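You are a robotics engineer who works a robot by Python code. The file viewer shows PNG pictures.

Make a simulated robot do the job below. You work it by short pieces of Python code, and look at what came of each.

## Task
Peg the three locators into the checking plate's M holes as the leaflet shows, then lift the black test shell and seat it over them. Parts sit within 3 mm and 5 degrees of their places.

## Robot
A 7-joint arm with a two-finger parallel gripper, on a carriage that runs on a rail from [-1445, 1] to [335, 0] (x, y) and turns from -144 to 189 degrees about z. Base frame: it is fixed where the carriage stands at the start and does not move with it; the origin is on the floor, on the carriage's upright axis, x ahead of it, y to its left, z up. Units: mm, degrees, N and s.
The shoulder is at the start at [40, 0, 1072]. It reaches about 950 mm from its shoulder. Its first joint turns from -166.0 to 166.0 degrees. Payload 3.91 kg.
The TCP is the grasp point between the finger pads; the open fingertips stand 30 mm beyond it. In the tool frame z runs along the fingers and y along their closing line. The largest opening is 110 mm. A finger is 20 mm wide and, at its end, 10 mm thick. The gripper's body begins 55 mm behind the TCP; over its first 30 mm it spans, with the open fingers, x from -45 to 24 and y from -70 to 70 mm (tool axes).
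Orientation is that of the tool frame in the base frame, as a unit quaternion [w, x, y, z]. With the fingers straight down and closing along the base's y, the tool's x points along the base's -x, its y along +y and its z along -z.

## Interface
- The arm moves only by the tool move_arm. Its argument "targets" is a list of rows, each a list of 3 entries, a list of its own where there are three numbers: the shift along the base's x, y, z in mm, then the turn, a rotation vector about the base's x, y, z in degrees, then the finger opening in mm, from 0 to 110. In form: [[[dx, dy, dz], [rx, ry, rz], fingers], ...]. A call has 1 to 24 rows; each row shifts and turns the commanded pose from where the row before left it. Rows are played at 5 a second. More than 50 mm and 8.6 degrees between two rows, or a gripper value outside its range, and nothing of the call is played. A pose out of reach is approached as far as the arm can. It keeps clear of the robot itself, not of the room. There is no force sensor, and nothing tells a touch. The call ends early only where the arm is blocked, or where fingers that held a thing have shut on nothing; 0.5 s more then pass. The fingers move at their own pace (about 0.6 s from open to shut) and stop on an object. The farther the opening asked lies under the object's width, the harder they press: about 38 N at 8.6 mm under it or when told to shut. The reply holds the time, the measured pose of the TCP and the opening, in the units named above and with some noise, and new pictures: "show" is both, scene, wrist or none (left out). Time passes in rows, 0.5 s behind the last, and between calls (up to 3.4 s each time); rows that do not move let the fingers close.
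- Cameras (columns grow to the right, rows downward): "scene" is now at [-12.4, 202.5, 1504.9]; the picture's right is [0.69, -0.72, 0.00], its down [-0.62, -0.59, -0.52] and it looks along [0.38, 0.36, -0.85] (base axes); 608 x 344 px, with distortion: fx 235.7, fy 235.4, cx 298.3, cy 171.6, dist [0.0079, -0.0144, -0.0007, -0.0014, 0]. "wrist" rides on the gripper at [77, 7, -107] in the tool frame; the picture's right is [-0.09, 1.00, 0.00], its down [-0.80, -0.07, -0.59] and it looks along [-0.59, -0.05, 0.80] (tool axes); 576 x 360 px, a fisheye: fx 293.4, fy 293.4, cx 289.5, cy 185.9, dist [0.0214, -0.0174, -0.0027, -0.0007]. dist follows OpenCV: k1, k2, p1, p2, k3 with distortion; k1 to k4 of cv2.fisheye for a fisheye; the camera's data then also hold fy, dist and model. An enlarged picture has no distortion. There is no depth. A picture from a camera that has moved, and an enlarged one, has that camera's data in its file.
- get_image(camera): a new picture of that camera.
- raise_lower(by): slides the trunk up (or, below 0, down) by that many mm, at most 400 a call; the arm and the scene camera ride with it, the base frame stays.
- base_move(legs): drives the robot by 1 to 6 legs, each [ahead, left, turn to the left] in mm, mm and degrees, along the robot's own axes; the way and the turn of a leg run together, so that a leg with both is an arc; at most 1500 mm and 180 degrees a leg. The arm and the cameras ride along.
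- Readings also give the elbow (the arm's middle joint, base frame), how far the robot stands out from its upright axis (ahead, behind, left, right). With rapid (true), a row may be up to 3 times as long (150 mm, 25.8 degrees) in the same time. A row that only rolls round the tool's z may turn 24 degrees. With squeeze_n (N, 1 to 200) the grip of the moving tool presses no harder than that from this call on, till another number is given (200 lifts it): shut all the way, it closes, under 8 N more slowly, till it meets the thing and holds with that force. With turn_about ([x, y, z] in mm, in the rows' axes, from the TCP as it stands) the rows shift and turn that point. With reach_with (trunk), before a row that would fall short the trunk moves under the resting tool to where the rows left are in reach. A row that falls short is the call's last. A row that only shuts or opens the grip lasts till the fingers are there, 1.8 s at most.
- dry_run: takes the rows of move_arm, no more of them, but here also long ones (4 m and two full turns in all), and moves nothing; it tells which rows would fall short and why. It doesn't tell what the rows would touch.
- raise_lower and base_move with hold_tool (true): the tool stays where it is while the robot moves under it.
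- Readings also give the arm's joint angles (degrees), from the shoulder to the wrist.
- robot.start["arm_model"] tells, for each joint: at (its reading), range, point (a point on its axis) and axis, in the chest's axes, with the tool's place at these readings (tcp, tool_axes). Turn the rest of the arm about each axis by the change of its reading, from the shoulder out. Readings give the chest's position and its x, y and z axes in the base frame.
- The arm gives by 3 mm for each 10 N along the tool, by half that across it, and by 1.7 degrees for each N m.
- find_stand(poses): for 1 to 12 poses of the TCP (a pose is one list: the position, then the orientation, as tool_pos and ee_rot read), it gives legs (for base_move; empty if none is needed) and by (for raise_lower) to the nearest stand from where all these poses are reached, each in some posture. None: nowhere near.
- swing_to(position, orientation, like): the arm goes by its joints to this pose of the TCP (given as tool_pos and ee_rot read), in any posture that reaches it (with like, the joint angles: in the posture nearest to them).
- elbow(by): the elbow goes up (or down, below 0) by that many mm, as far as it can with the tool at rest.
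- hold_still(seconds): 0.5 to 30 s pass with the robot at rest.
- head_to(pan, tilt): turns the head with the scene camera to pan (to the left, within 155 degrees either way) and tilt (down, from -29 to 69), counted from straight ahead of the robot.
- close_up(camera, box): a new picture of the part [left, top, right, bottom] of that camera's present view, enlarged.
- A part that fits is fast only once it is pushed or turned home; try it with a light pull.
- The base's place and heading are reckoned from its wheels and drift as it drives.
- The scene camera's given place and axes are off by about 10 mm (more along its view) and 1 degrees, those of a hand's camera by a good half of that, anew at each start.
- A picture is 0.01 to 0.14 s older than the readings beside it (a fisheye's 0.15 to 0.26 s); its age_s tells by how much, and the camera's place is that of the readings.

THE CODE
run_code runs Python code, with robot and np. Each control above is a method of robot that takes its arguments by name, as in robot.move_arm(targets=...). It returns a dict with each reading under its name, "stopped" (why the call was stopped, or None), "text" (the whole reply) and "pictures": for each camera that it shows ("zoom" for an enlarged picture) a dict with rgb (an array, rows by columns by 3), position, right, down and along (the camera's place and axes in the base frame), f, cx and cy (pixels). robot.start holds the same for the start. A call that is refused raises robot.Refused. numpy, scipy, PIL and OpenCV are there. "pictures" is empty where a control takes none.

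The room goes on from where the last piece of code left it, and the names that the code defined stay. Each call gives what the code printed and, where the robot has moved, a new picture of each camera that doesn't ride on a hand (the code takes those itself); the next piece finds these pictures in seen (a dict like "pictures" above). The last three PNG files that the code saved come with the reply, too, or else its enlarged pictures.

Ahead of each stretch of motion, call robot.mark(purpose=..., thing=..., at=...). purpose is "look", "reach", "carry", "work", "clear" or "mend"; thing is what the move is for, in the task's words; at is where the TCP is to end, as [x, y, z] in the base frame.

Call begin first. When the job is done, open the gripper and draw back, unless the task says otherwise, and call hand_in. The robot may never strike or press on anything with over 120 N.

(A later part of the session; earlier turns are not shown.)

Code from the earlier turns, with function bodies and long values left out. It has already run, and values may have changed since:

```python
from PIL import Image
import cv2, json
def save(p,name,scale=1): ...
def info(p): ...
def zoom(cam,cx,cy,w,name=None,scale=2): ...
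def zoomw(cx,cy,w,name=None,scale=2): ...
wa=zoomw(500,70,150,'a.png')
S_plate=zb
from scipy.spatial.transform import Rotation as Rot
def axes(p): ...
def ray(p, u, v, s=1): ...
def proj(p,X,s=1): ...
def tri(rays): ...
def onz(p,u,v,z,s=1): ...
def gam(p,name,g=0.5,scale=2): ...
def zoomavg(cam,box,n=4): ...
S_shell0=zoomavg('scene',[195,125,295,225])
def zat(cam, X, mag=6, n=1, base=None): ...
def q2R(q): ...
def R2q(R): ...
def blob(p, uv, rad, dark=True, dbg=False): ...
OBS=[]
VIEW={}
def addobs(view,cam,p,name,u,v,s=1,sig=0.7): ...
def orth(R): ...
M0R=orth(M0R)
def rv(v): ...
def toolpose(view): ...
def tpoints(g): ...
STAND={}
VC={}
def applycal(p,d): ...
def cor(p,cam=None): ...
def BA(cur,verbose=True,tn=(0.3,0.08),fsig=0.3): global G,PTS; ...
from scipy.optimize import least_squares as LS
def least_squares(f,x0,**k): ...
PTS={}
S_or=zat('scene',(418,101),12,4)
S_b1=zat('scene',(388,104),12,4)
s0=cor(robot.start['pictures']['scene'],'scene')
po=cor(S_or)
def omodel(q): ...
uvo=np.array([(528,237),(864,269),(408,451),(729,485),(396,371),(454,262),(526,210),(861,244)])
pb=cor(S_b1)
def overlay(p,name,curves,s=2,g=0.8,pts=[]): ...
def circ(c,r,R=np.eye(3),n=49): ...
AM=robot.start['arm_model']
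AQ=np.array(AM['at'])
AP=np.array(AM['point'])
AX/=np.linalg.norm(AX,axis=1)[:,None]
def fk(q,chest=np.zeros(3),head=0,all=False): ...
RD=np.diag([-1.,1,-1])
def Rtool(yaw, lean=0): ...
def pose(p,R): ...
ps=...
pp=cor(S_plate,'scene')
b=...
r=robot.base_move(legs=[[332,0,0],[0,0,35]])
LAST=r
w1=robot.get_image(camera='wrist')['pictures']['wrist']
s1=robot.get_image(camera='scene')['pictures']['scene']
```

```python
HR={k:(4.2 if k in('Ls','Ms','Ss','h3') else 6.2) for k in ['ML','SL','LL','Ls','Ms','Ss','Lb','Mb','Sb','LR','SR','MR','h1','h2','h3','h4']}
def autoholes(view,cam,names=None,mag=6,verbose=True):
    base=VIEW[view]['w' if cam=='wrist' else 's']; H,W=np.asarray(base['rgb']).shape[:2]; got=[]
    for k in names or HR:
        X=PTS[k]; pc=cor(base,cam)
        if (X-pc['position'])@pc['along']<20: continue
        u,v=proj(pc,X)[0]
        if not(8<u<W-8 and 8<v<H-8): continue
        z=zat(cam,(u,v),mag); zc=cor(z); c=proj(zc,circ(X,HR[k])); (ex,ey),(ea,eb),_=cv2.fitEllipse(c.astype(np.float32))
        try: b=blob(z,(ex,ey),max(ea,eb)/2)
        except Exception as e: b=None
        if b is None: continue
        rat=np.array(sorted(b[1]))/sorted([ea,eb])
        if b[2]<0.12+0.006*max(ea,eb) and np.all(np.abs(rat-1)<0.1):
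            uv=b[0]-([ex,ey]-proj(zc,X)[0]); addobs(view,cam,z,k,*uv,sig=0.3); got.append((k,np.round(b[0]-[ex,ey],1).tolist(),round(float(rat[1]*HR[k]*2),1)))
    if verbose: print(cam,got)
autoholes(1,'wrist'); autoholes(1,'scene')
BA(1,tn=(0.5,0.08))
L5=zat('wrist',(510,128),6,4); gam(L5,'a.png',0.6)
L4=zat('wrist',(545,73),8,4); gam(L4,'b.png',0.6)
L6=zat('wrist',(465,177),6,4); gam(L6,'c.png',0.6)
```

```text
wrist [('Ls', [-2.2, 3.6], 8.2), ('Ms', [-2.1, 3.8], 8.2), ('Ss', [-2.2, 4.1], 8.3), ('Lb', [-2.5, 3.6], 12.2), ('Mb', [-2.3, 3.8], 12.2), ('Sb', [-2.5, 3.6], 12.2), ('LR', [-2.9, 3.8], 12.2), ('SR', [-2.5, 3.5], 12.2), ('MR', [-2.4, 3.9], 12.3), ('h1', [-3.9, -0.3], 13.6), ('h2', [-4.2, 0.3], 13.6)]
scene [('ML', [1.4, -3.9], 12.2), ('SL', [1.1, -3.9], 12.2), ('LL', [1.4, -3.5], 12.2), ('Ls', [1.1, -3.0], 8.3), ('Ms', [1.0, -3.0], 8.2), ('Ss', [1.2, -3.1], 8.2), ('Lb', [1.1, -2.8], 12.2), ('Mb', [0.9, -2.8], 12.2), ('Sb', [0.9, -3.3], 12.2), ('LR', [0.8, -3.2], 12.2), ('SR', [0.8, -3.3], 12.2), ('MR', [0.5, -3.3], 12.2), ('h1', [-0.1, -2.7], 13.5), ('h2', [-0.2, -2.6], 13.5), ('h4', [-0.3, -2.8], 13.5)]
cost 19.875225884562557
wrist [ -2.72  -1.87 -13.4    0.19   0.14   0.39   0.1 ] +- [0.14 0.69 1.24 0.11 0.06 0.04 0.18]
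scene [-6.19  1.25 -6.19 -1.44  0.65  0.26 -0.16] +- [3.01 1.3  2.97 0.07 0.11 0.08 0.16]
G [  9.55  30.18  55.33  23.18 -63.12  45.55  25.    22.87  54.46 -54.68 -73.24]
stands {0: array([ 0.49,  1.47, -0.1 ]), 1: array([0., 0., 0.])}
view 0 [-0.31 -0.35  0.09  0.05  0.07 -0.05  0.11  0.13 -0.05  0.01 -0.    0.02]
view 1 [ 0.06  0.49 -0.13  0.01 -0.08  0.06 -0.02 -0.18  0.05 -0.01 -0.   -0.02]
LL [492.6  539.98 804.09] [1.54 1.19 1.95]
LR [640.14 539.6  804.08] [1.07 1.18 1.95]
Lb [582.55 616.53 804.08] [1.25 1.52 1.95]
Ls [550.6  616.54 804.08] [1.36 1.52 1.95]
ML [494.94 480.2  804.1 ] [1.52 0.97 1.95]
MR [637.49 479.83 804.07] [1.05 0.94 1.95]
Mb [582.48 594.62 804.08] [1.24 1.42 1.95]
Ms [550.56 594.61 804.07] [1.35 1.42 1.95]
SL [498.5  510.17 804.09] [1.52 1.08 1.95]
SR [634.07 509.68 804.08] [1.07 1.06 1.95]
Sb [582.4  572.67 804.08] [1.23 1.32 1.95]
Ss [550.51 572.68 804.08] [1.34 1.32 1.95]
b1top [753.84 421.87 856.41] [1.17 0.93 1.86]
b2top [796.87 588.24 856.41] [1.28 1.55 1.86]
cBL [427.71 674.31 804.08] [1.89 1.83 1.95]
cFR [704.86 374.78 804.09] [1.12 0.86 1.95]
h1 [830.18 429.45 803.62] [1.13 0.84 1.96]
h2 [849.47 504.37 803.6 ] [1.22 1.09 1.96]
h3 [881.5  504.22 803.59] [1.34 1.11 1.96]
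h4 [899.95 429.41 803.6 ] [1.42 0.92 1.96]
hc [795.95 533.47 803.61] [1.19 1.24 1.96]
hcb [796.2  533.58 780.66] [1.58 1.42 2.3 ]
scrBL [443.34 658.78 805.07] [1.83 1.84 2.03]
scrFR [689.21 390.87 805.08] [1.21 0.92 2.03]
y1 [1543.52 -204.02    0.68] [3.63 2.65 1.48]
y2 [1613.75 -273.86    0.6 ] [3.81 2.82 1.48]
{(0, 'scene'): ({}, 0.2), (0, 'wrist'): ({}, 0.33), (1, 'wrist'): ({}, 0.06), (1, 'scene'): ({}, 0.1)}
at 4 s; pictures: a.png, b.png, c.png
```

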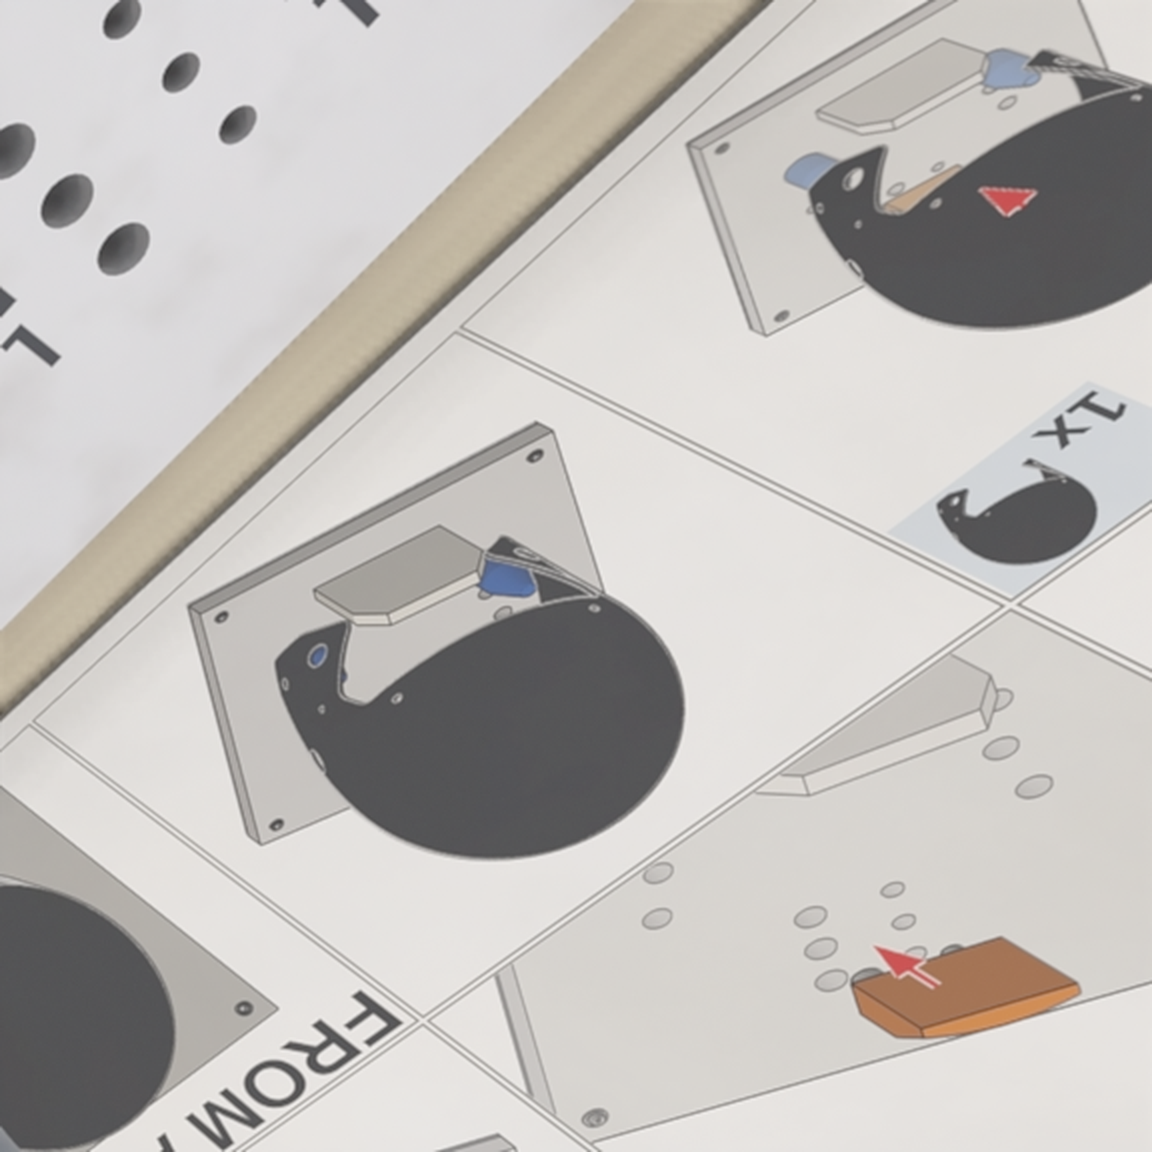

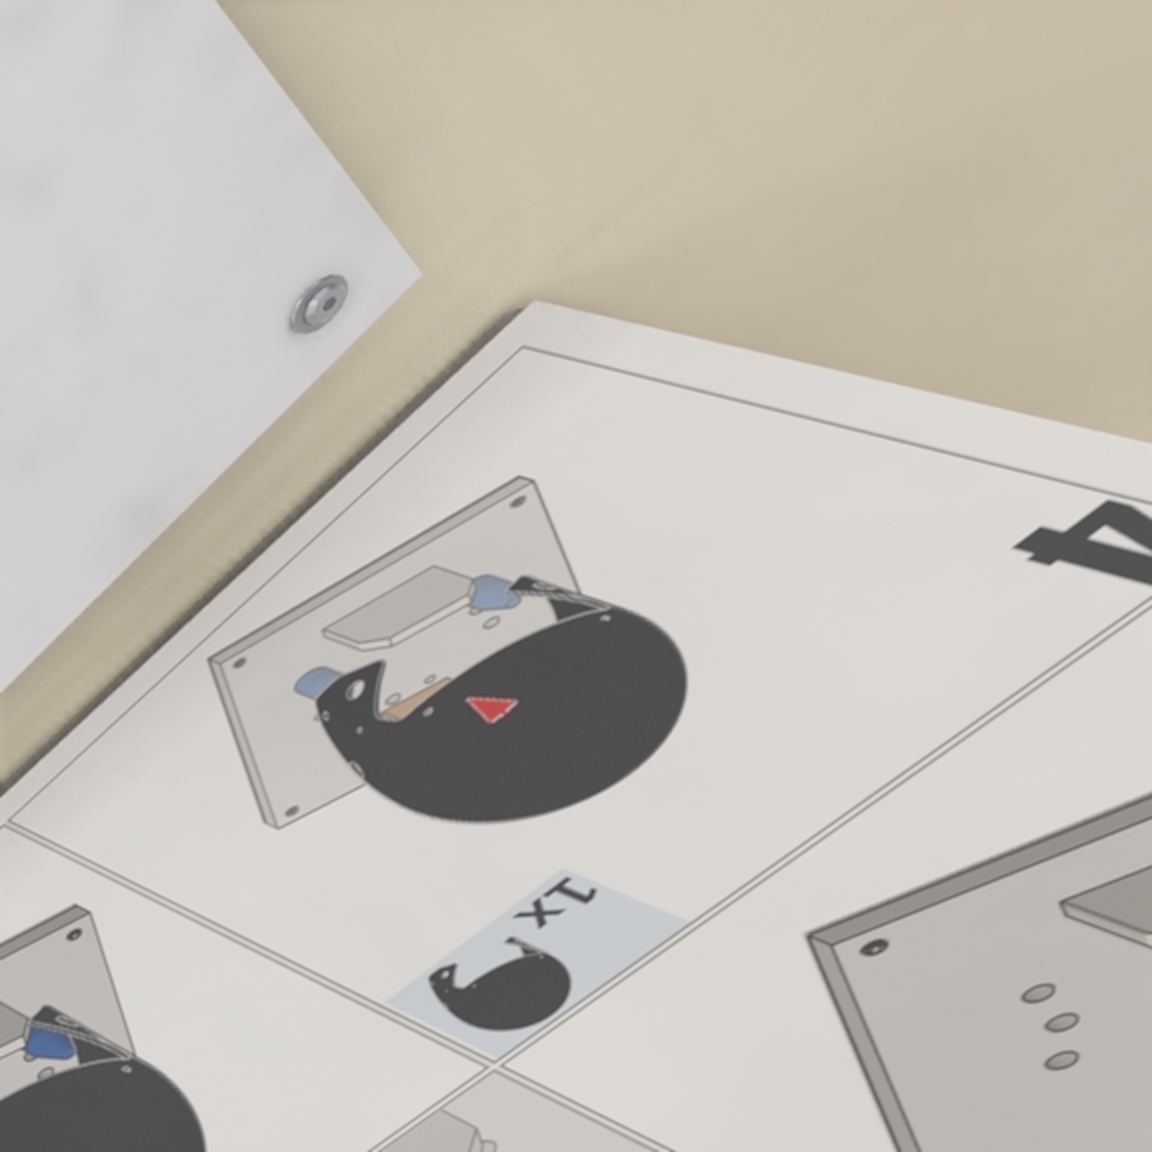

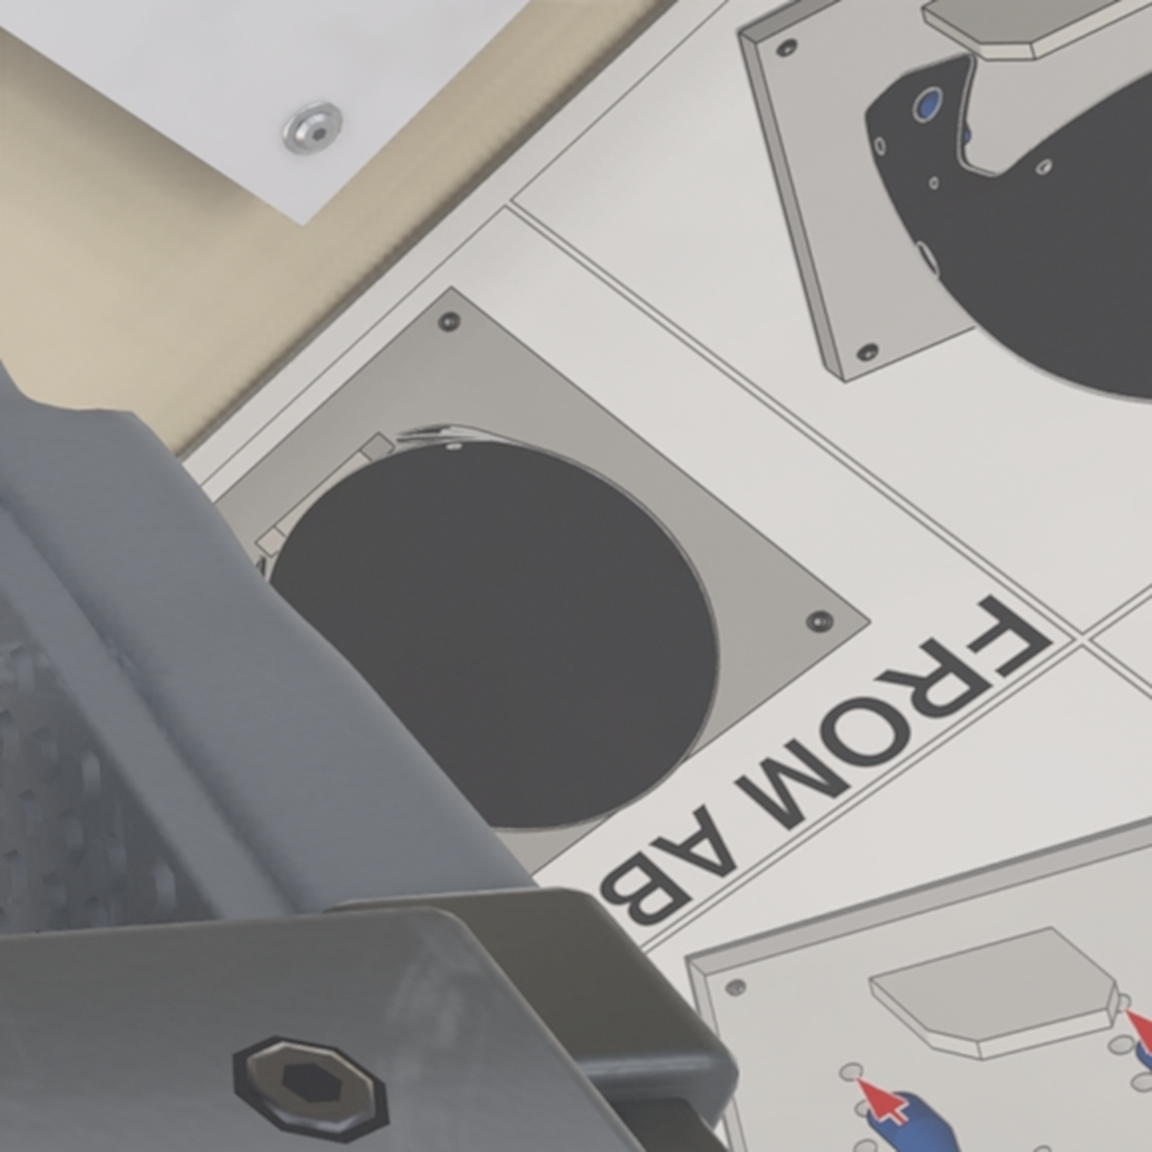

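```python
s1c=cor(s1,'scene')
def leaf(q):
    x,y,yaw,lean,W,H=q; R=rv([0,0,yaw]); ex=R@[1,0,0]; ey=R@[0,np.sin(np.radians(lean)),np.cos(np.radians(lean))]
    o=np.array([x,y,783.]); return o,ex,ey,np.array([o,o+W*ex,o+W*ex+H*ey,o+H*ey])
s=LS(lambda q:np.r_[(proj(s1c,leaf(q)[3],2)-[(638,264),(836,238),(863,69),(629,93)]).ravel(),0.3*(proj(cor(L4),leaf(q)[3][0],2)[0]-(535,300))],[408,726,0,20,420,300]); print(s.x,s.fun); LO,LX,LY,LC=leaf(s.x); print(LC)
def rect(p,x0,y0,x1,y1,k):
    xs,ys=np.meshgrid(np.arange(x0,x1,1/k),np.arange(y1,y0,-1/k)); X=LO+xs.reshape(-1,1)*LX+ys.reshape(-1,1)*LY
    uv=proj(cor(p),X).astype(np.float32); im=cv2.remap(np.asarray(p['rgb'],np.float32),uv[:,0].reshape(xs.shape),uv[:,1].reshape(xs.shape),cv2.INTER_CUBIC)
    return np.clip(im,0,255)
def sv(a,name,g=0.7): Image.fromarray(((a/255.)**g*255).astype(np.uint8)).save(name)
L5=zat('wrist',(510,128),8,4)
R5=rect(L5,140,5,285,145,7); sv(R5,'a.png')
SL6=zat('scene',LO+350*LX+65*LY,8,4); R6=rect(SL6,275,5,420,145,7); sv(R6,'b.png')
S_shell1=zoomavg('scene',[195,117,295,217]);S_shell1['cam']='scene'; gam(S_shell1,'c.png')
```

```text
[403.92 723.63  -1.71  30.76 421.31 301.8 ] [-2.16  1.62 -0.5   0.06  0.48  0.45 -1.29 -0.29 -0.64  0.82]
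[[ 403.92  723.63  783.  ]
 [ 825.04  711.05  783.  ]
 [ 829.65  865.32 1042.35]
 [ 408.52  877.9  1042.35]]
at 4 s; pictures: a.png, b.png, c.png
```

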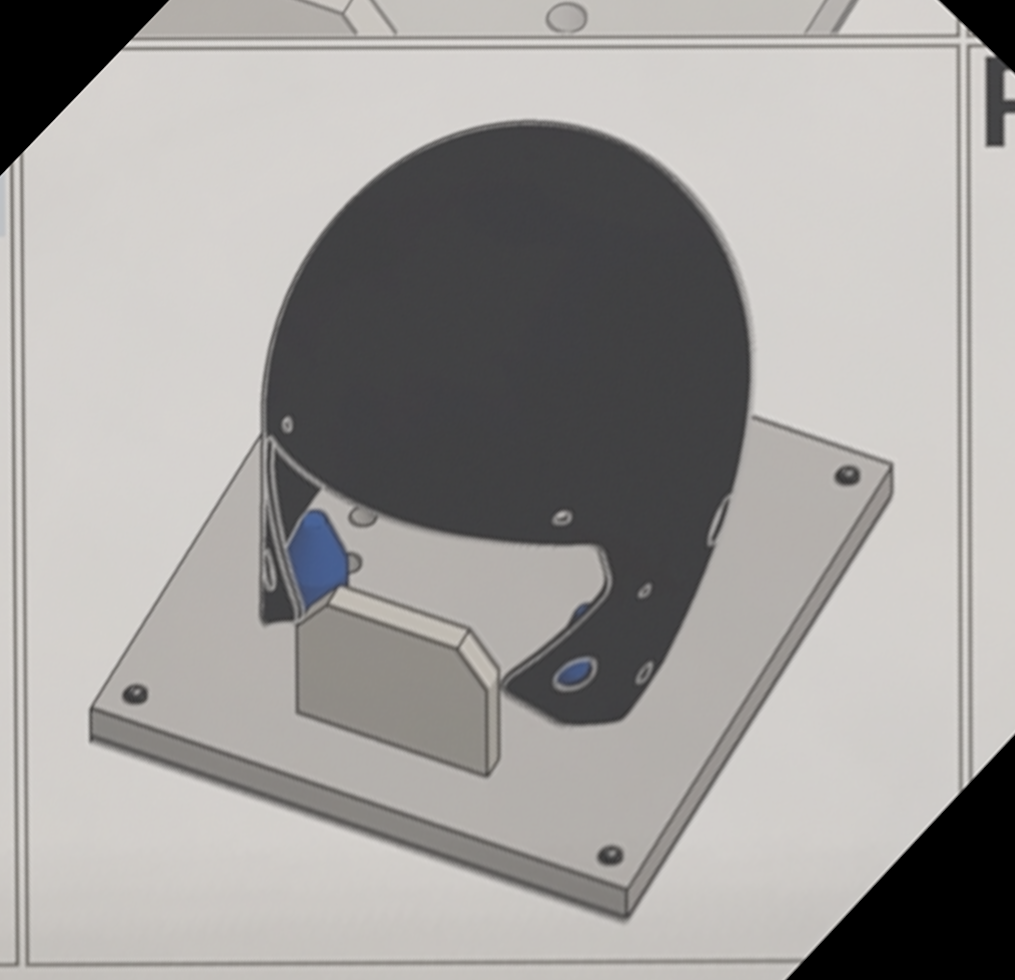

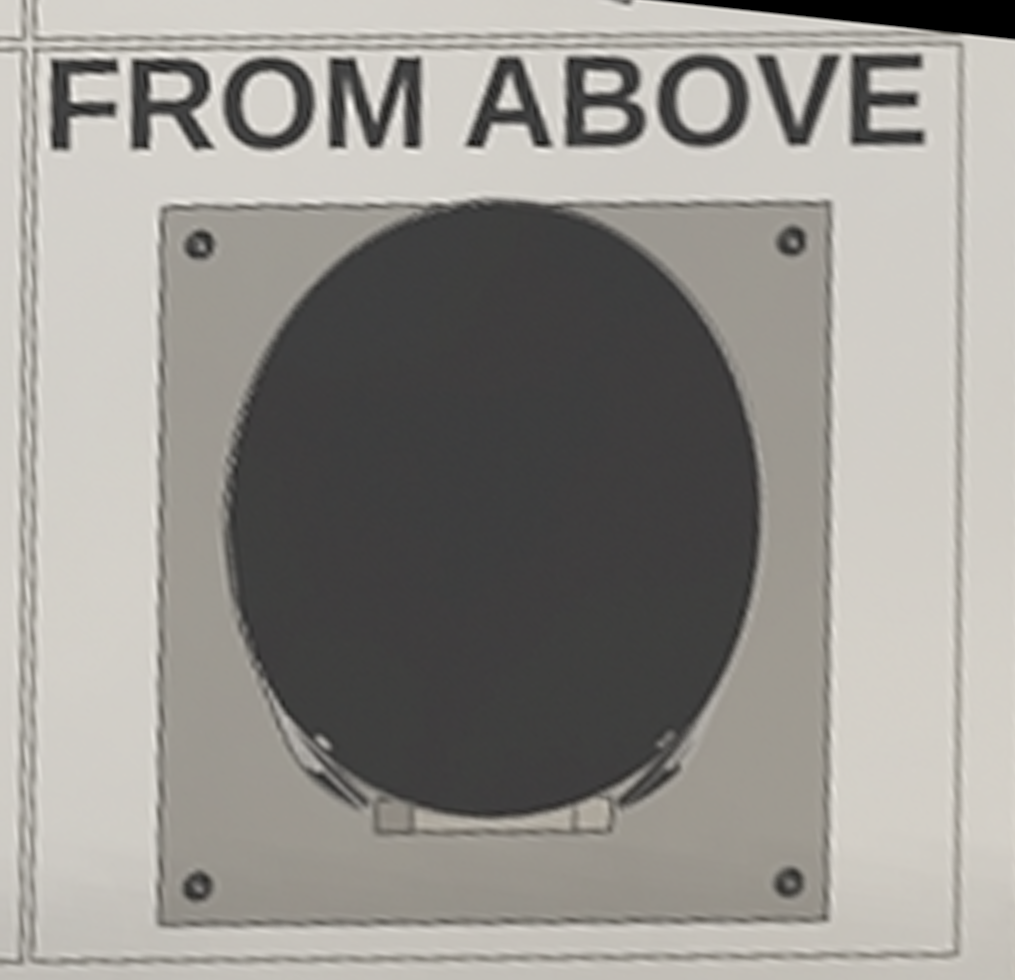

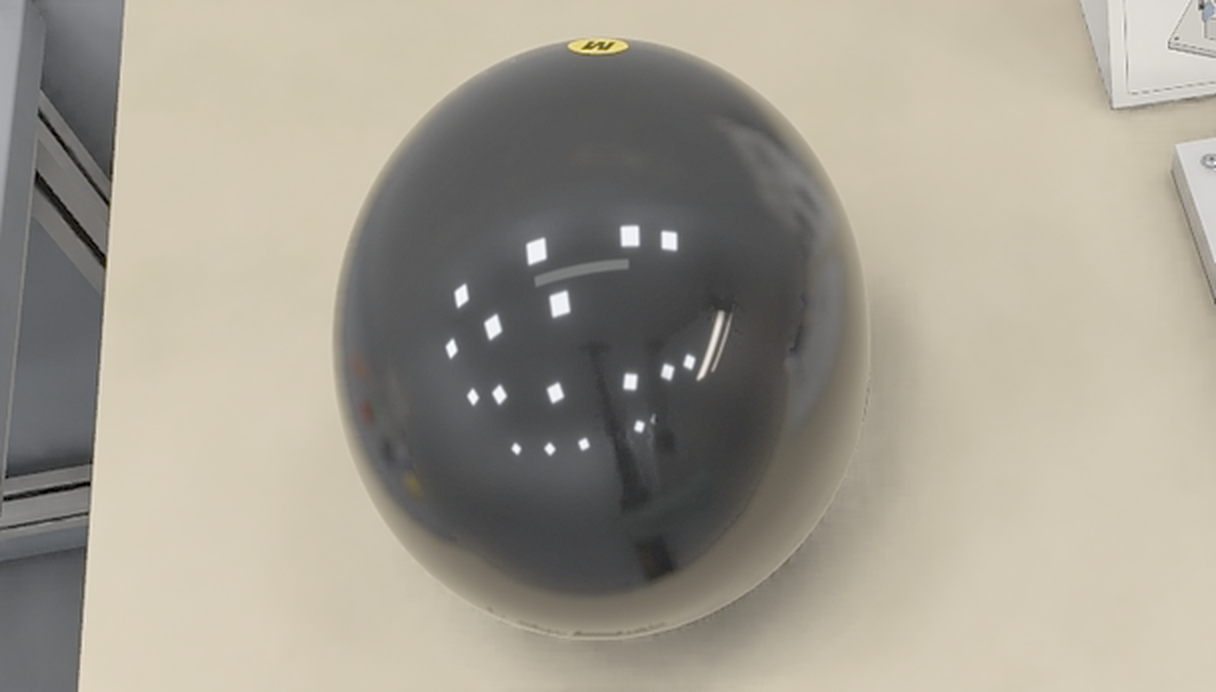

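```python
def corv(p,view,cam=None):
    cam=cam or p['cam']; q=dict(p); A=orth(axes(p)); pos=np.array(p['position'],float)
    if view in VC:
        vc=VC[view]; tpos,_=toolpose(view)
        if cam=='wrist': dR=rv(vc[3:6]); pos=tpos+vc[:3]+dR@(pos-tpos); A=dR@A
        else: pos=pos+vc[6:9]; A=rv(vc[9:12])@A
    s=STAND.get(VIEW[view]['stand'],np.zeros(3)); Rs=rv([0,0,s[2]]); o0=np.r_[VIEW[view]['r']['robot x, y, heading'][:2],0]
    q['position']=Rs@(pos-o0)+o0+[s[0],s[1],0]; q['right'],q['down'],q['along']=(Rs@A).T
    return cor(q,cam)
p0=corv(S_shell0,0,'scene'); p1=corv(S_shell1,1)
print('sticker',tri([ray(p0,472,71,2),ray(p1,597.5,46,2)]))
def sil(p,th=150):
    g=cv2.GaussianBlur(np.asarray(p['rgb'],np.float32).mean(2),(0,0),0.7)
    from scipy.ndimage import map_coordinates
    c=np.array([300,172.]); pts=[]
    for a in np.linspace(0,2*np.pi,90,endpoint=False):
        t=np.arange(110,170,0.25); d=np.array([np.cos(a),np.sin(a)]); pr=map_coordinates(g,[c[1]+t*d[1],c[0]+t*d[0]],order=1,mode='nearest')
        gr=np.gradient(pr); i=np.argmax(gr); pts.append(np.r_[c+d*t[i],gr[i]])
    return np.array(pts)
sil0=sil(p0); sil1=sil(p1)
def ell_res(c,R,ax,p,uv):
    out=[]
    for u,v in uv:
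        o,d=ray(p,u,v); o2=R.T@(o-c)/ax; d2=R.T@d/ax; d2/=np.linalg.norm(d2); out.append((np.linalg.norm(np.cross(o2,d2))-1)*115)
    return np.array(out)
def f(q): return np.r_[ell_res(q[:3],rv([0,0,q[3]]),q[4:7],p0,sil0[sil0[:,2]>1.2,:2]),ell_res(q[:3],rv([0,0,q[3]]),q[4:7],p1,sil1[sil1[:,2]>1.2,:2])]
s=LS(f,[140,560,905,0,111,129,110],loss='soft_l1'); print(s.x,np.percentile(np.abs(s.fun),[50,90]))
for p,sl,n in [(p0,sil0,'a.png'),(p1,sil1,'b.png')]:
    a=((np.asarray(p['rgb'])/255.)**.6*255).astype(np.uint8); a=cv2.resize(a,None,fx=2,fy=2,interpolation=cv2.INTER_CUBIC)
    for u,v,g in sl: cv2.circle(a,(int(u*2+1),int(v*2+1)),2,(255,0,0) if g>1.2 else (0,0,255),-1)
    c=s.x; t=np.linspace(0,2*np.pi,60); e=np.c_[100*np.cos(t),110*np.sin(t),0*t]@rv([0,0,c[3]]).T+[c[0],c[1],781]
    cv2.polylines(a,[proj(p,e,2).astype(np.int32)],False,(0,255,0),1)
    Image.fromarray(a).save(n)
```

```text
sticker (array([ 145.91,  626.82, 1000.49]), [0.0, 0.0])
[125.57 552.68 896.98 -15.56 112.2  130.19 127.45] [0.19 1.86]
at 4 s; pictures: a.png, b.png
```

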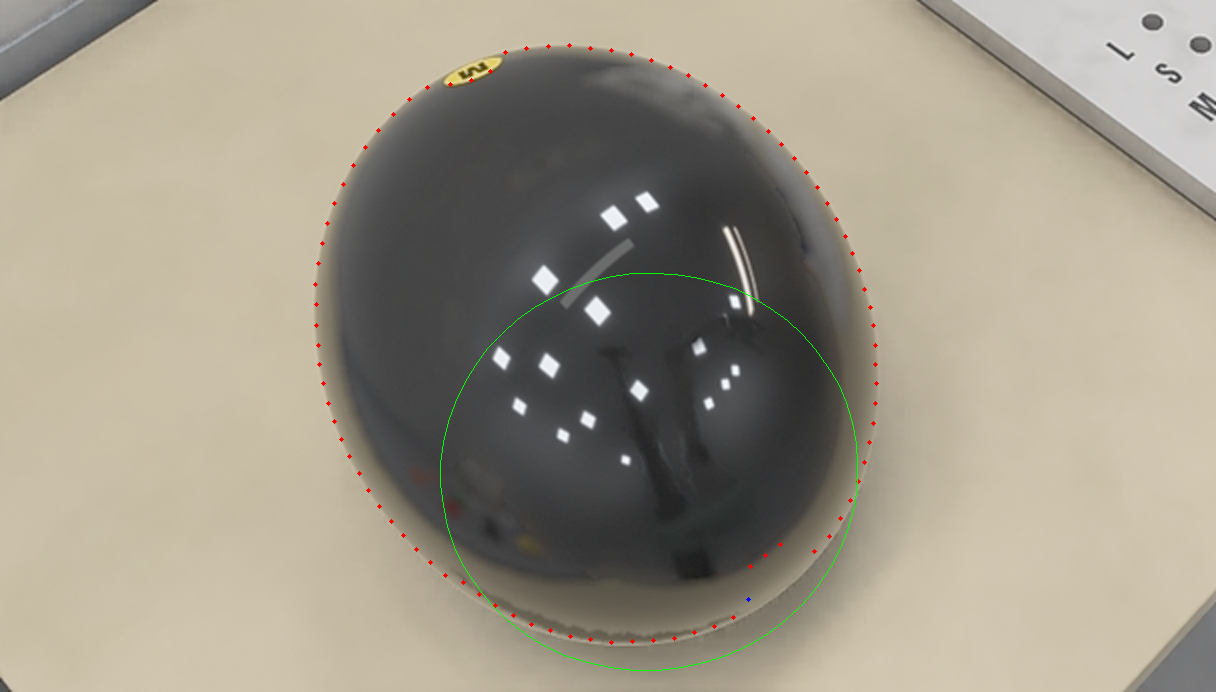

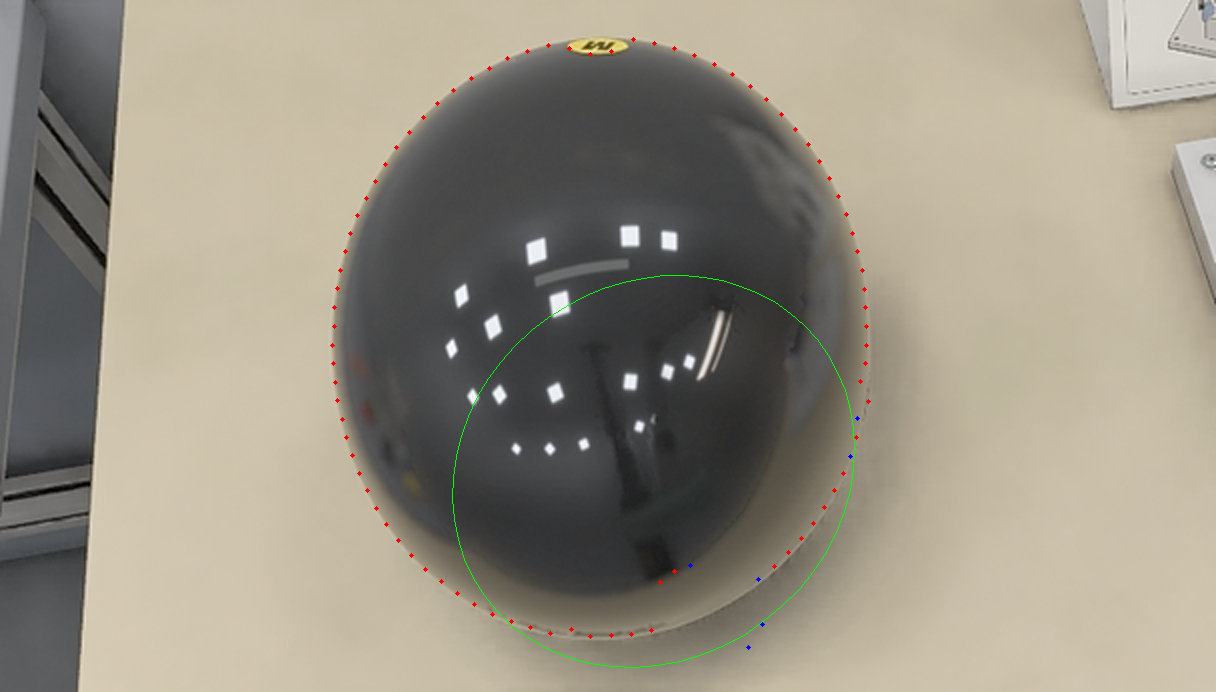

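```python
SHELL0=s.x.copy()
def fkr(r):
    ca=np.array(r['chest axes']); return fk(np.array(r['joint angles']),r['chest position'],np.degrees(np.arctan2(ca[0][1],ca[0][0])))
def cmp(view):
    r=VIEW[view]['r']; p,R=toolpose(view); p2,R2=fkr(r); R3=q2R(r['ee_rot'])
    e=lambda R:Rot.from_matrix(R@RD.T).as_euler('xyz',degrees=True)
    print('cam',p,e(R),'| fk',p2,e(R2),'| read',np.array(r['tool_pos']),e(R3))
    if view in VC: print('   BA',p+VC[view][:3],e(rv(VC[view][3:6])@R))
cmp(0);cmp(1)
W_or1=zat('wrist',[865,345,822],8,4); gam(W_or1,'a.png',0.8)
S_or1=zat('scene',[865,345,815],12,4); gam(S_or1,'b.png',0.8)
```

```text
cam [ 540.5   65.9 1129.9] [ 0.   -0.11 -0.  ] | fk [ 541.69   66.79 1129.55] [ 0.03 -0.1  -0.01] | read [ 540.5   65.9 1129.9] [ 0.   -0.11  0.  ]
   BA [ 540.19   65.55 1129.99] [ 0.05 -0.04 -0.05]
cam [ 737.    362.49 1129.98] [ 0.07 -0.1  35.02] | fk [ 739.59  365.62 1129.55] [-0.06 -0.1  34.99] | read [ 739.   365.2 1130.1] [ 0.07 -0.14 35.06]
   BA [ 737.06  362.98 1129.85] [ 0.03 -0.17 35.08]
at 4 s; pictures: a.png, b.png
```

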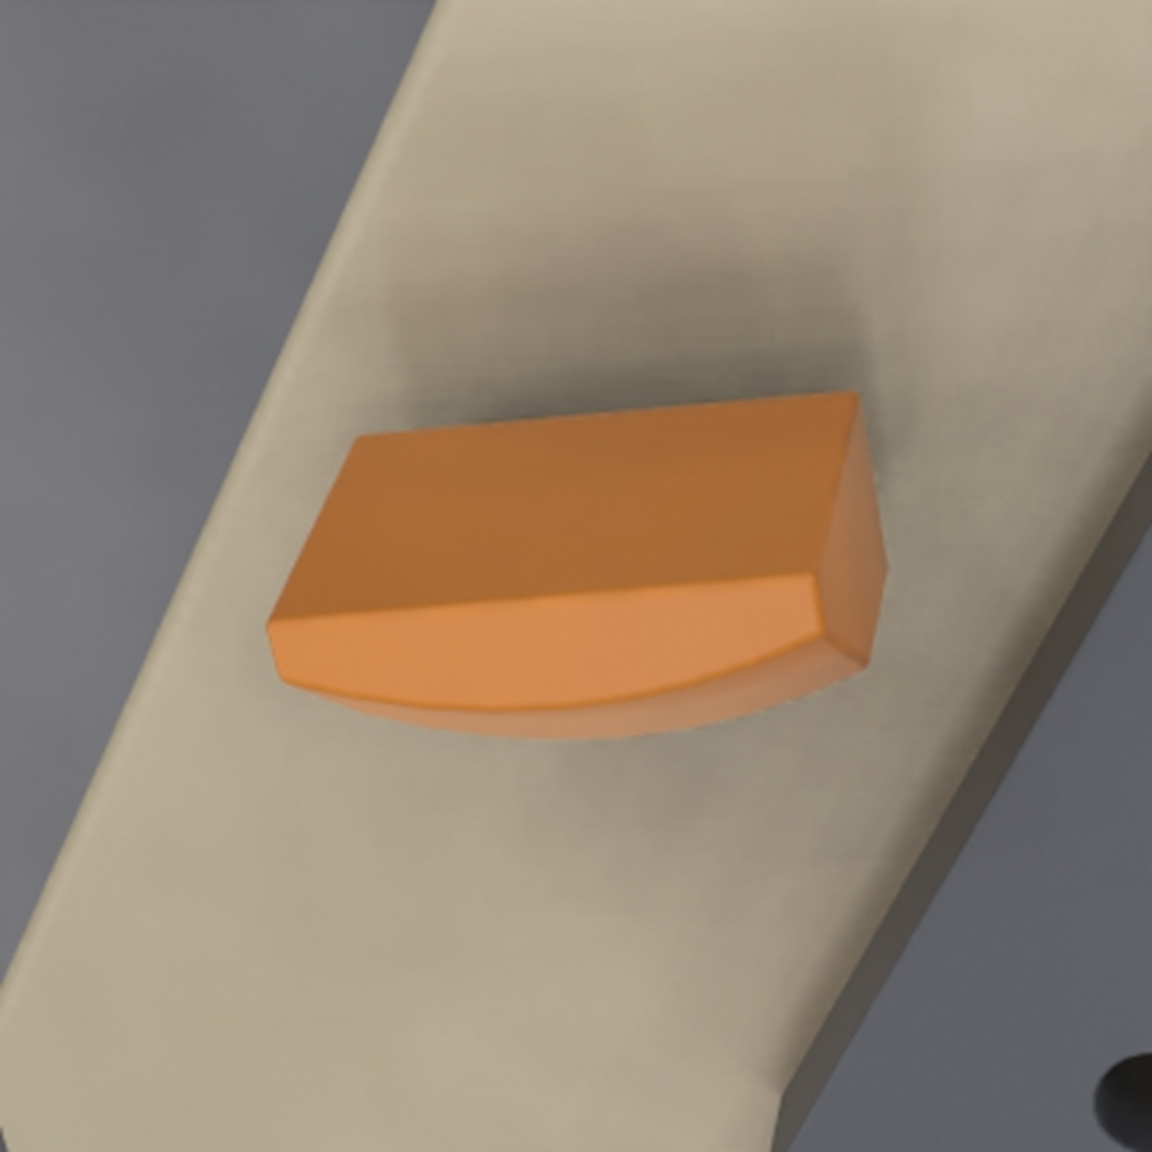

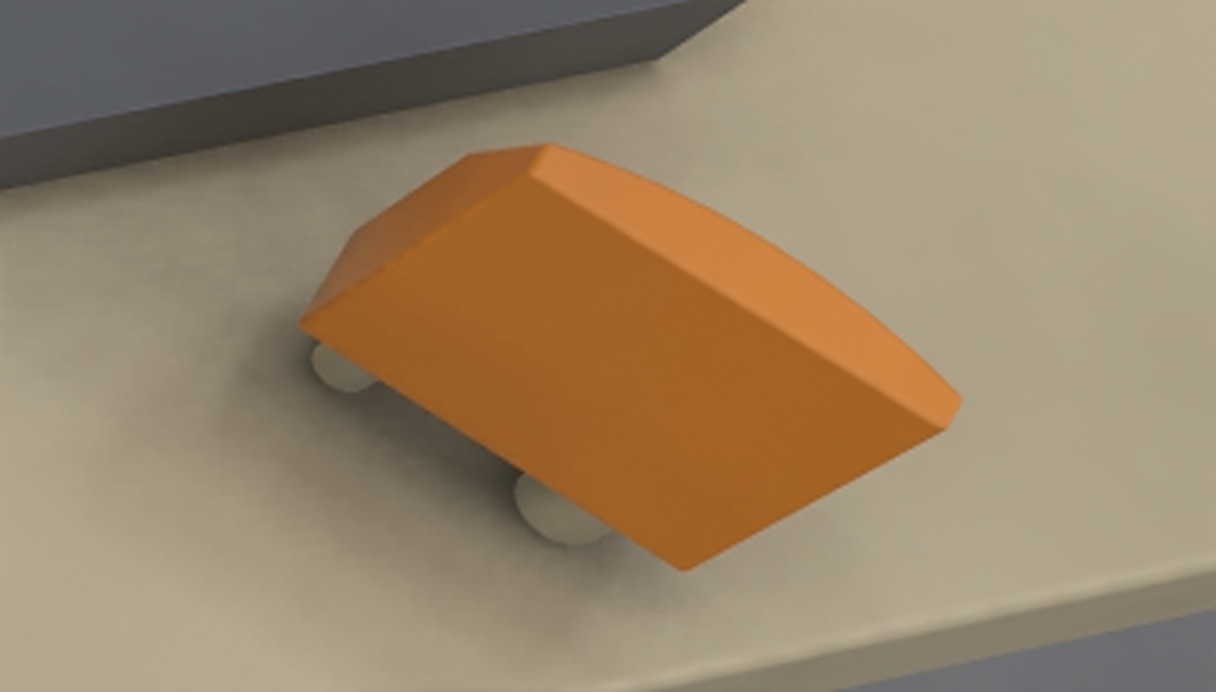

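```python
M0p=np.array([77,7,-107.])
def toolpose(view):
    V=VIEW[view]
    if 'tp' not in V:
        w=V['w']; r=V['r']; Rc=orth(axes(w))@M0R.T; pc=np.array(w['position'])-Rc@M0p
        pf,Rf=fkr(r); pr=np.array(r['tool_pos']); Rr=q2R(r['ee_rot'])
        V['tp']=(0.25*pc+0.25*pr+0.5*pf, orth(Rc+Rr+Rf))
    return V['tp']
def rebase(p,view):
    tp,tR=toolpose(view); q=dict(p); q['position']=tp+tR@M0p; q['right'],q['down'],q['along']=(tR@M0R).T; return q
OBS[:]=[(o[0],o[1],rebase(o[2],o[0]) if o[1]=='wrist' else o[2],)+o[3:] for o in OBS]
def addobs(view,cam,p,name,u,v,s=1,sig=0.7):
    q={k:v_ for k,v_ in p.items() if k!='rgb'}
    if cam=='wrist': q=rebase(q,view)
    OBS.append((view,cam,q,name,np.array([(u+.5)/s-.5,(v+.5)/s-.5]),sig))
_corv=corv
def corv(p,view,cam=None):
    cam=cam or p['cam']
    return _corv(rebase(p,view) if cam=='wrist' else p,view,cam)
ON=['oTL','oTR','oBL','oBR','oBLb','oKL','oTLb','oTRb']
uv_s1=[(530,175),(945,430),(299,325),(685,573),(353,232),(467,155),(549,143),(963,400)]
uv_w1=[(813,574),(267,622),(857,391),(358,436),(888,568),(867,665),(823,635),(281,682)]
for n,a,b,c in zip(ON,uvo,uv_s1,uv_w1):
    addobs(0,'scene',S_or,n,*a,2,1.0); addobs(1,'scene',S_or1,n,*b,2,1.0); addobs(1,'wrist',W_or1,n,*c,2,1.0)
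BA(1,tn=(0.5,0.06))
def f(q): return np.r_[(proj(corv(S_or,0),omodel(q),2)-uvo).ravel(),(proj(corv(S_or1,1),omodel(q),2)-uv_s1).ravel(),(proj(corv(W_or1,1),omodel(q),2)-uv_w1).ravel()]
s=LS(f,[856,339,-54,797,55,49,20,25,6]); OQ=s.x; print(s.x,np.abs(s.fun).max())
Ro=rv([0,0,OQ[2]]); o=np.array([OQ[0],OQ[1],OQ[3]])
cs=[circ(o+Ro@[sx*16,11.6,z],rr) for sx,rr in [(-1,4),(1,6)] for z in (0,-14)]
overlay(corv(S_or1,1),'a.png',cs,pts=[omodel(OQ)]);overlay(corv(S_or,0),'b.png',cs,pts=[omodel(OQ)])
```

```text
cost 24.140019402843095
wrist [ -2.99   0.21 -12.34   0.18   0.13   0.39   0.23] +- [0.14 0.67 1.23 0.1  0.06 0.04 0.17]
scene [-5.36  0.48 -4.77 -1.4   0.7   0.24 -0.09] +- [2.94 1.21 2.95 0.07 0.1  0.08 0.15]
G [  9.55  30.18  55.31  23.22 -63.15  45.57  25.02  22.93  54.46 -54.73 -73.3 ]
stands {0: array([ 0.57,  3.18, -0.09]), 1: array([0., 0., 0.])}
view 0 [ 0.12 -0.32 -0.19  0.03  0.03 -0.06 -0.04  0.13 -0.02  0.    0.01  0.02]
view 1 [-0.3   0.18  0.17 -0.03 -0.05  0.06  0.1  -0.08  0.02  0.   -0.01 -0.02]
LL [494.77 542.07 803.25] [1.53 1.13 1.92]
LR [642.43 541.76 803.23] [1.04 1.12 1.92]
Lb [584.79 618.68 803.23] [1.23 1.46 1.92]
Ls [552.81 618.69 803.24] [1.33 1.45 1.92]
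ML [497.11 482.29 803.25] [1.51 0.9  1.92]
MR [639.76 481.95 803.22] [1.02 0.88 1.92]
Mb [584.72 596.77 803.23] [1.22 1.36 1.92]
Ms [552.76 596.75 803.23] [1.33 1.35 1.92]
SL [500.67 512.26 803.25] [1.5  1.01 1.92]
SR [636.34 511.82 803.24] [1.04 0.99 1.92]
Sb [584.63 574.81 803.24] [1.21 1.26 1.92]
Ss [552.7  574.81 803.24] [1.32 1.26 1.92]
b1top [756.23 424.1  855.56] [1.12 0.87 1.83]
b2top [799.24 590.51 855.57] [1.23 1.49 1.83]
cBL [429.84 676.34 803.24] [1.88 1.78 1.92]
cFR [707.24 376.96 803.24] [1.07 0.79 1.92]
h1 [832.79 431.61 802.66] [1.05 0.77 1.93]
h2 [852.09 506.6  802.63] [1.14 1.01 1.93]
h3 [884.15 506.54 802.63] [1.25 1.03 1.93]
h4 [902.66 431.66 802.64] [1.34 0.84 1.93]
hc [798.48 535.77 802.64] [1.12 1.17 1.93]
hcb [798.77 535.87 779.67] [1.53 1.36 2.28]
oBL [843.94 363.2  795.82] [1.12 0.72 2.  ]
oBLb [860.92 375.17 794.96] [1.19 0.74 2.02]
oBR [875.69 318.07 795.51] [1.21 0.78 2.  ]
oKL [861.47 375.31 819.18] [1.16 0.72 1.92]
oTL [844.2  363.12 843.91] [1.06 0.68 1.82]
oTLb [849.45 366.78 844.14] [1.08 0.68 1.83]
oTR [875.56 317.98 844.45] [1.16 0.74 1.83]
oTRb [881.24 321.5  843.94] [1.19 0.74 1.83]
scrBL [445.48 660.81 804.24] [1.81 1.79 2.  ]
scrFR [691.56 393.04 804.25] [1.17 0.85 2.  ]
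y1 [1546.47 -201.89    0.61] [3.45 2.55 1.48]
y2 [1616.68 -271.7     0.59] [3.61 2.71 1.48]
{(0, 'scene'): ({}, 0.28), (0, 'wrist'): ({}, 0.33), (1, 'wrist'): ({}, 0.25), (1, 'scene'): ({}, 0.2)}
[860.02 340.61 -54.92 795.23  55.27  48.89  20.61  24.53   6.32] 3.190987264842306
at 4 s; pictures: a.png, b.png
```

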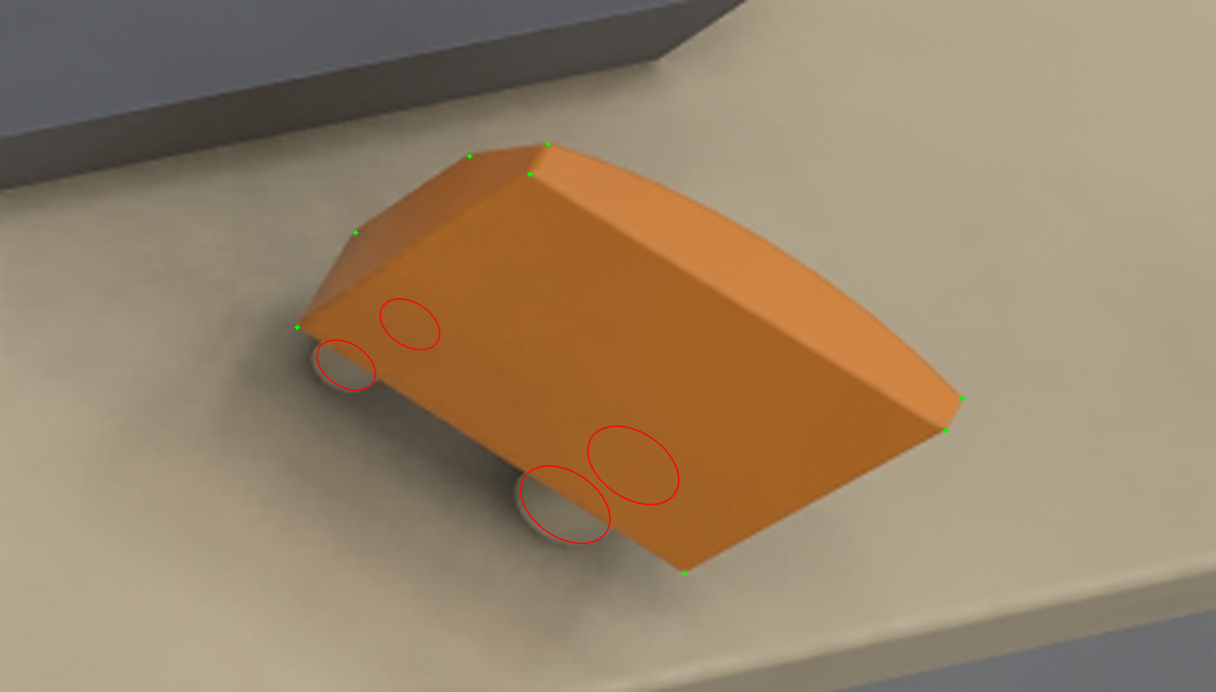

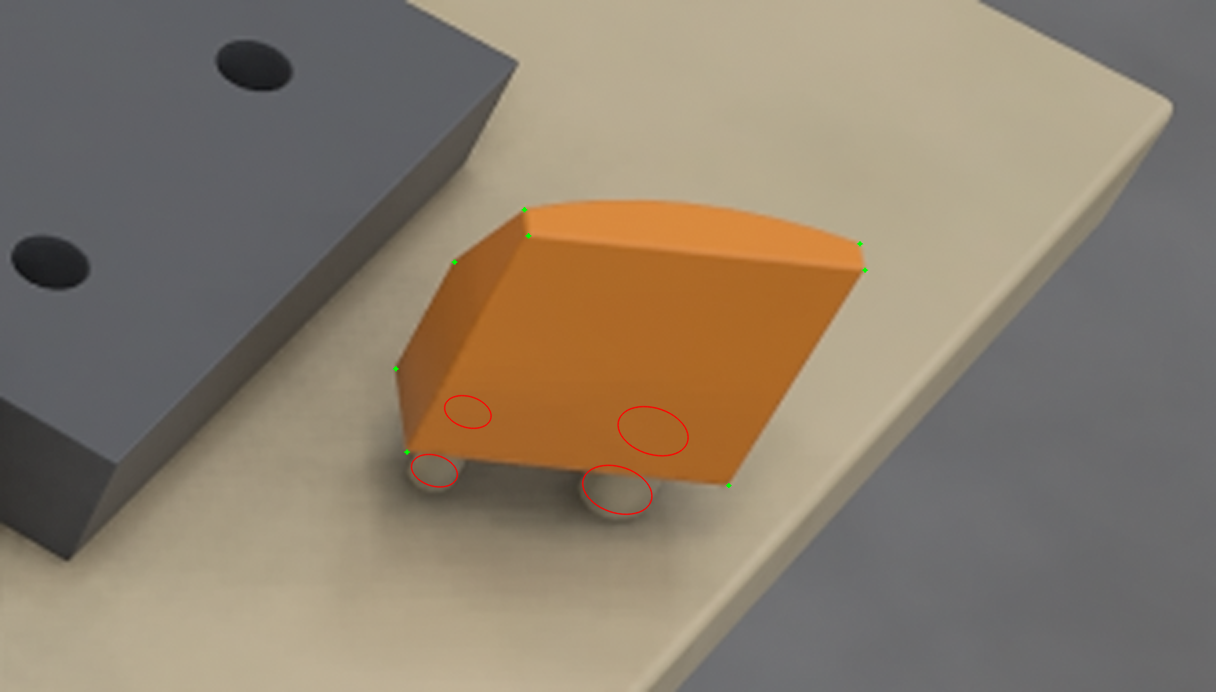

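```python
from scipy.spatial.transform import Slerp
from scipy.interpolate import PchipInterpolator
CMD=dict(p=toolpose(1)[0].copy(),R=toolpose(1)[1].copy(),g=110.)
def path(wps,g=None,step=38,astep=7,nmin=2,blend=30,start=None):
    st=start or CMD
    P=[st['p']]+[np.array(w[0],float) for w in wps]; Rs=[st['R']]+[w[1] for w in wps]
    L=[max(np.linalg.norm(P[i+1]-P[i])/step,np.degrees(Rot.from_matrix(Rs[i+1]@Rs[i].T).magnitude())/astep,1e-3) for i in range(len(wps))]
    S=np.r_[0,np.cumsum(L)]; sl=Slerp(S,Rot.from_matrix(np.array(Rs))); P=np.array(P)
    n=max(nmin,int(np.ceil(S[-1]+min(2,S[-1]*0.5))))
    w=np.minimum(1,np.minimum(np.arange(n)+.8,n-np.arange(n)-.4)/2.2); ss=np.cumsum(w)/w.sum()*S[-1]
    out=[]
    for i,s_ in enumerate(ss):
        b=min(blend/step,s_,S[-1]-s_); q=np.clip(np.linspace(s_-b,s_+b,9),0,S[-1])
        p=np.array([np.interp(q,S,P[:,k]).mean() for k in range(3)]); R=sl(q).mean().as_matrix()
        gg=st['g'] if g is None else g
        out.append((p,R,gg))
    return out
def torows(tr,start=None):
    st=start or CMD; p,R=st['p'],st['R']; rows=[]
    for p2,R2,g in tr:
        rows.append([[float(v) for v in p2-p],[float(v) for v in np.degrees(Rot.from_matrix(R2@R.T).as_rotvec())],float(g)]); p,R=p2,R2
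    return rows
def play(tr,**k):
    global LAST
    for i in range(0,len(tr),24):
        t=tr[i:i+24]; r=robot.move_arm(targets=torows(t),**k); LAST=r
        CMD.update(p=t[-1][0].copy(),R=t[-1][1].copy(),g=t[-1][2])
        if r['stopped'] or 'short' in r['text']: print('!!',r['text']); break
    pf,Rf=fkr(r)
    print('t',r['clock'],'cmd',CMD['p'],'read',r['tool_pos'],'fk',pf,'drot',np.degrees(Rot.from_matrix(Rf@CMD['R'].T).as_rotvec()),'grip',r['gripper_width'],'q',r['joint angles'],'chest',r['chest position'])
    return r
def go(wps,g=None,sq=None,**k):
    return play(path(wps,g,**k),**({'squeeze_n':sq} if sq else {}))
def grip(g,sq=None):
    return play([(CMD['p'],CMD['R'],g)],**({'squeeze_n':sq} if sq else {}))
CUR=1
def newview():
    v=max(VIEW)+1
    VIEW[v]=dict(r=LAST,stand=CUR,w=robot.get_image(camera='wrist')['pictures']['wrist'],s=robot.get_image(camera='scene')['pictures']['scene'],cmd=(CMD['p'].copy(),CMD['R'].copy()))
    VIEW[v]['w']['cam']='wrist';VIEW[v]['s']['cam']='scene'
    return v
tr=path([([869.3,347.1,930],Rtool(35.1)),([869.3,347.1,886],Rtool(35.1))],g=76)
print(robot.dry_run(targets=torows(tr))['text'])
robot.mark(purpose='reach',thing='orange locator',at=[869,347,830])
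play(tr); v=newview(); save(VIEW[v]['w'],'a.png',2); cmp(v)
autoholes(v,'wrist',mag=5)
W_or2=zat('wrist',[863,343,825],3.5,2); overlay(corv(W_or2,v),'b.png',[],pts=[omodel(OQ)]); print(proj(corv(W_or2,v),omodel(OQ),2))
```

```text
every row is in reach
t 6.5 cmd [869.3 347.1 886. ] read [870.5, 347.7, 886.1] fk [868.73 348.16 885.27] drot [ 0.05  0.02 -0.14] grip 75.9 q [-8.0, 48.2, -15.6, 84.6, 15.4, 49.3, -12.7] chest [333.4, 1.0, 1071.2]
cam [869.11 347.56 885.77] [ 0.09 -0.09 35.03] | fk [868.73 348.16 885.27] [ 0.05 -0.01 34.96] | read [870.5 347.7 886.1] [ 0.07 -0.14 35.06]
wrist []
[[859.19 635.23]
 [267.65 687.88]
 [798.81 456.17]
 [317.98 501.41]
 [801.15 625.43]
 [826.9  717.7 ]
 [858.81 697.55]
 [279.78 748.09]]
at 7 s; pictures: scene, a.png, b.png
```

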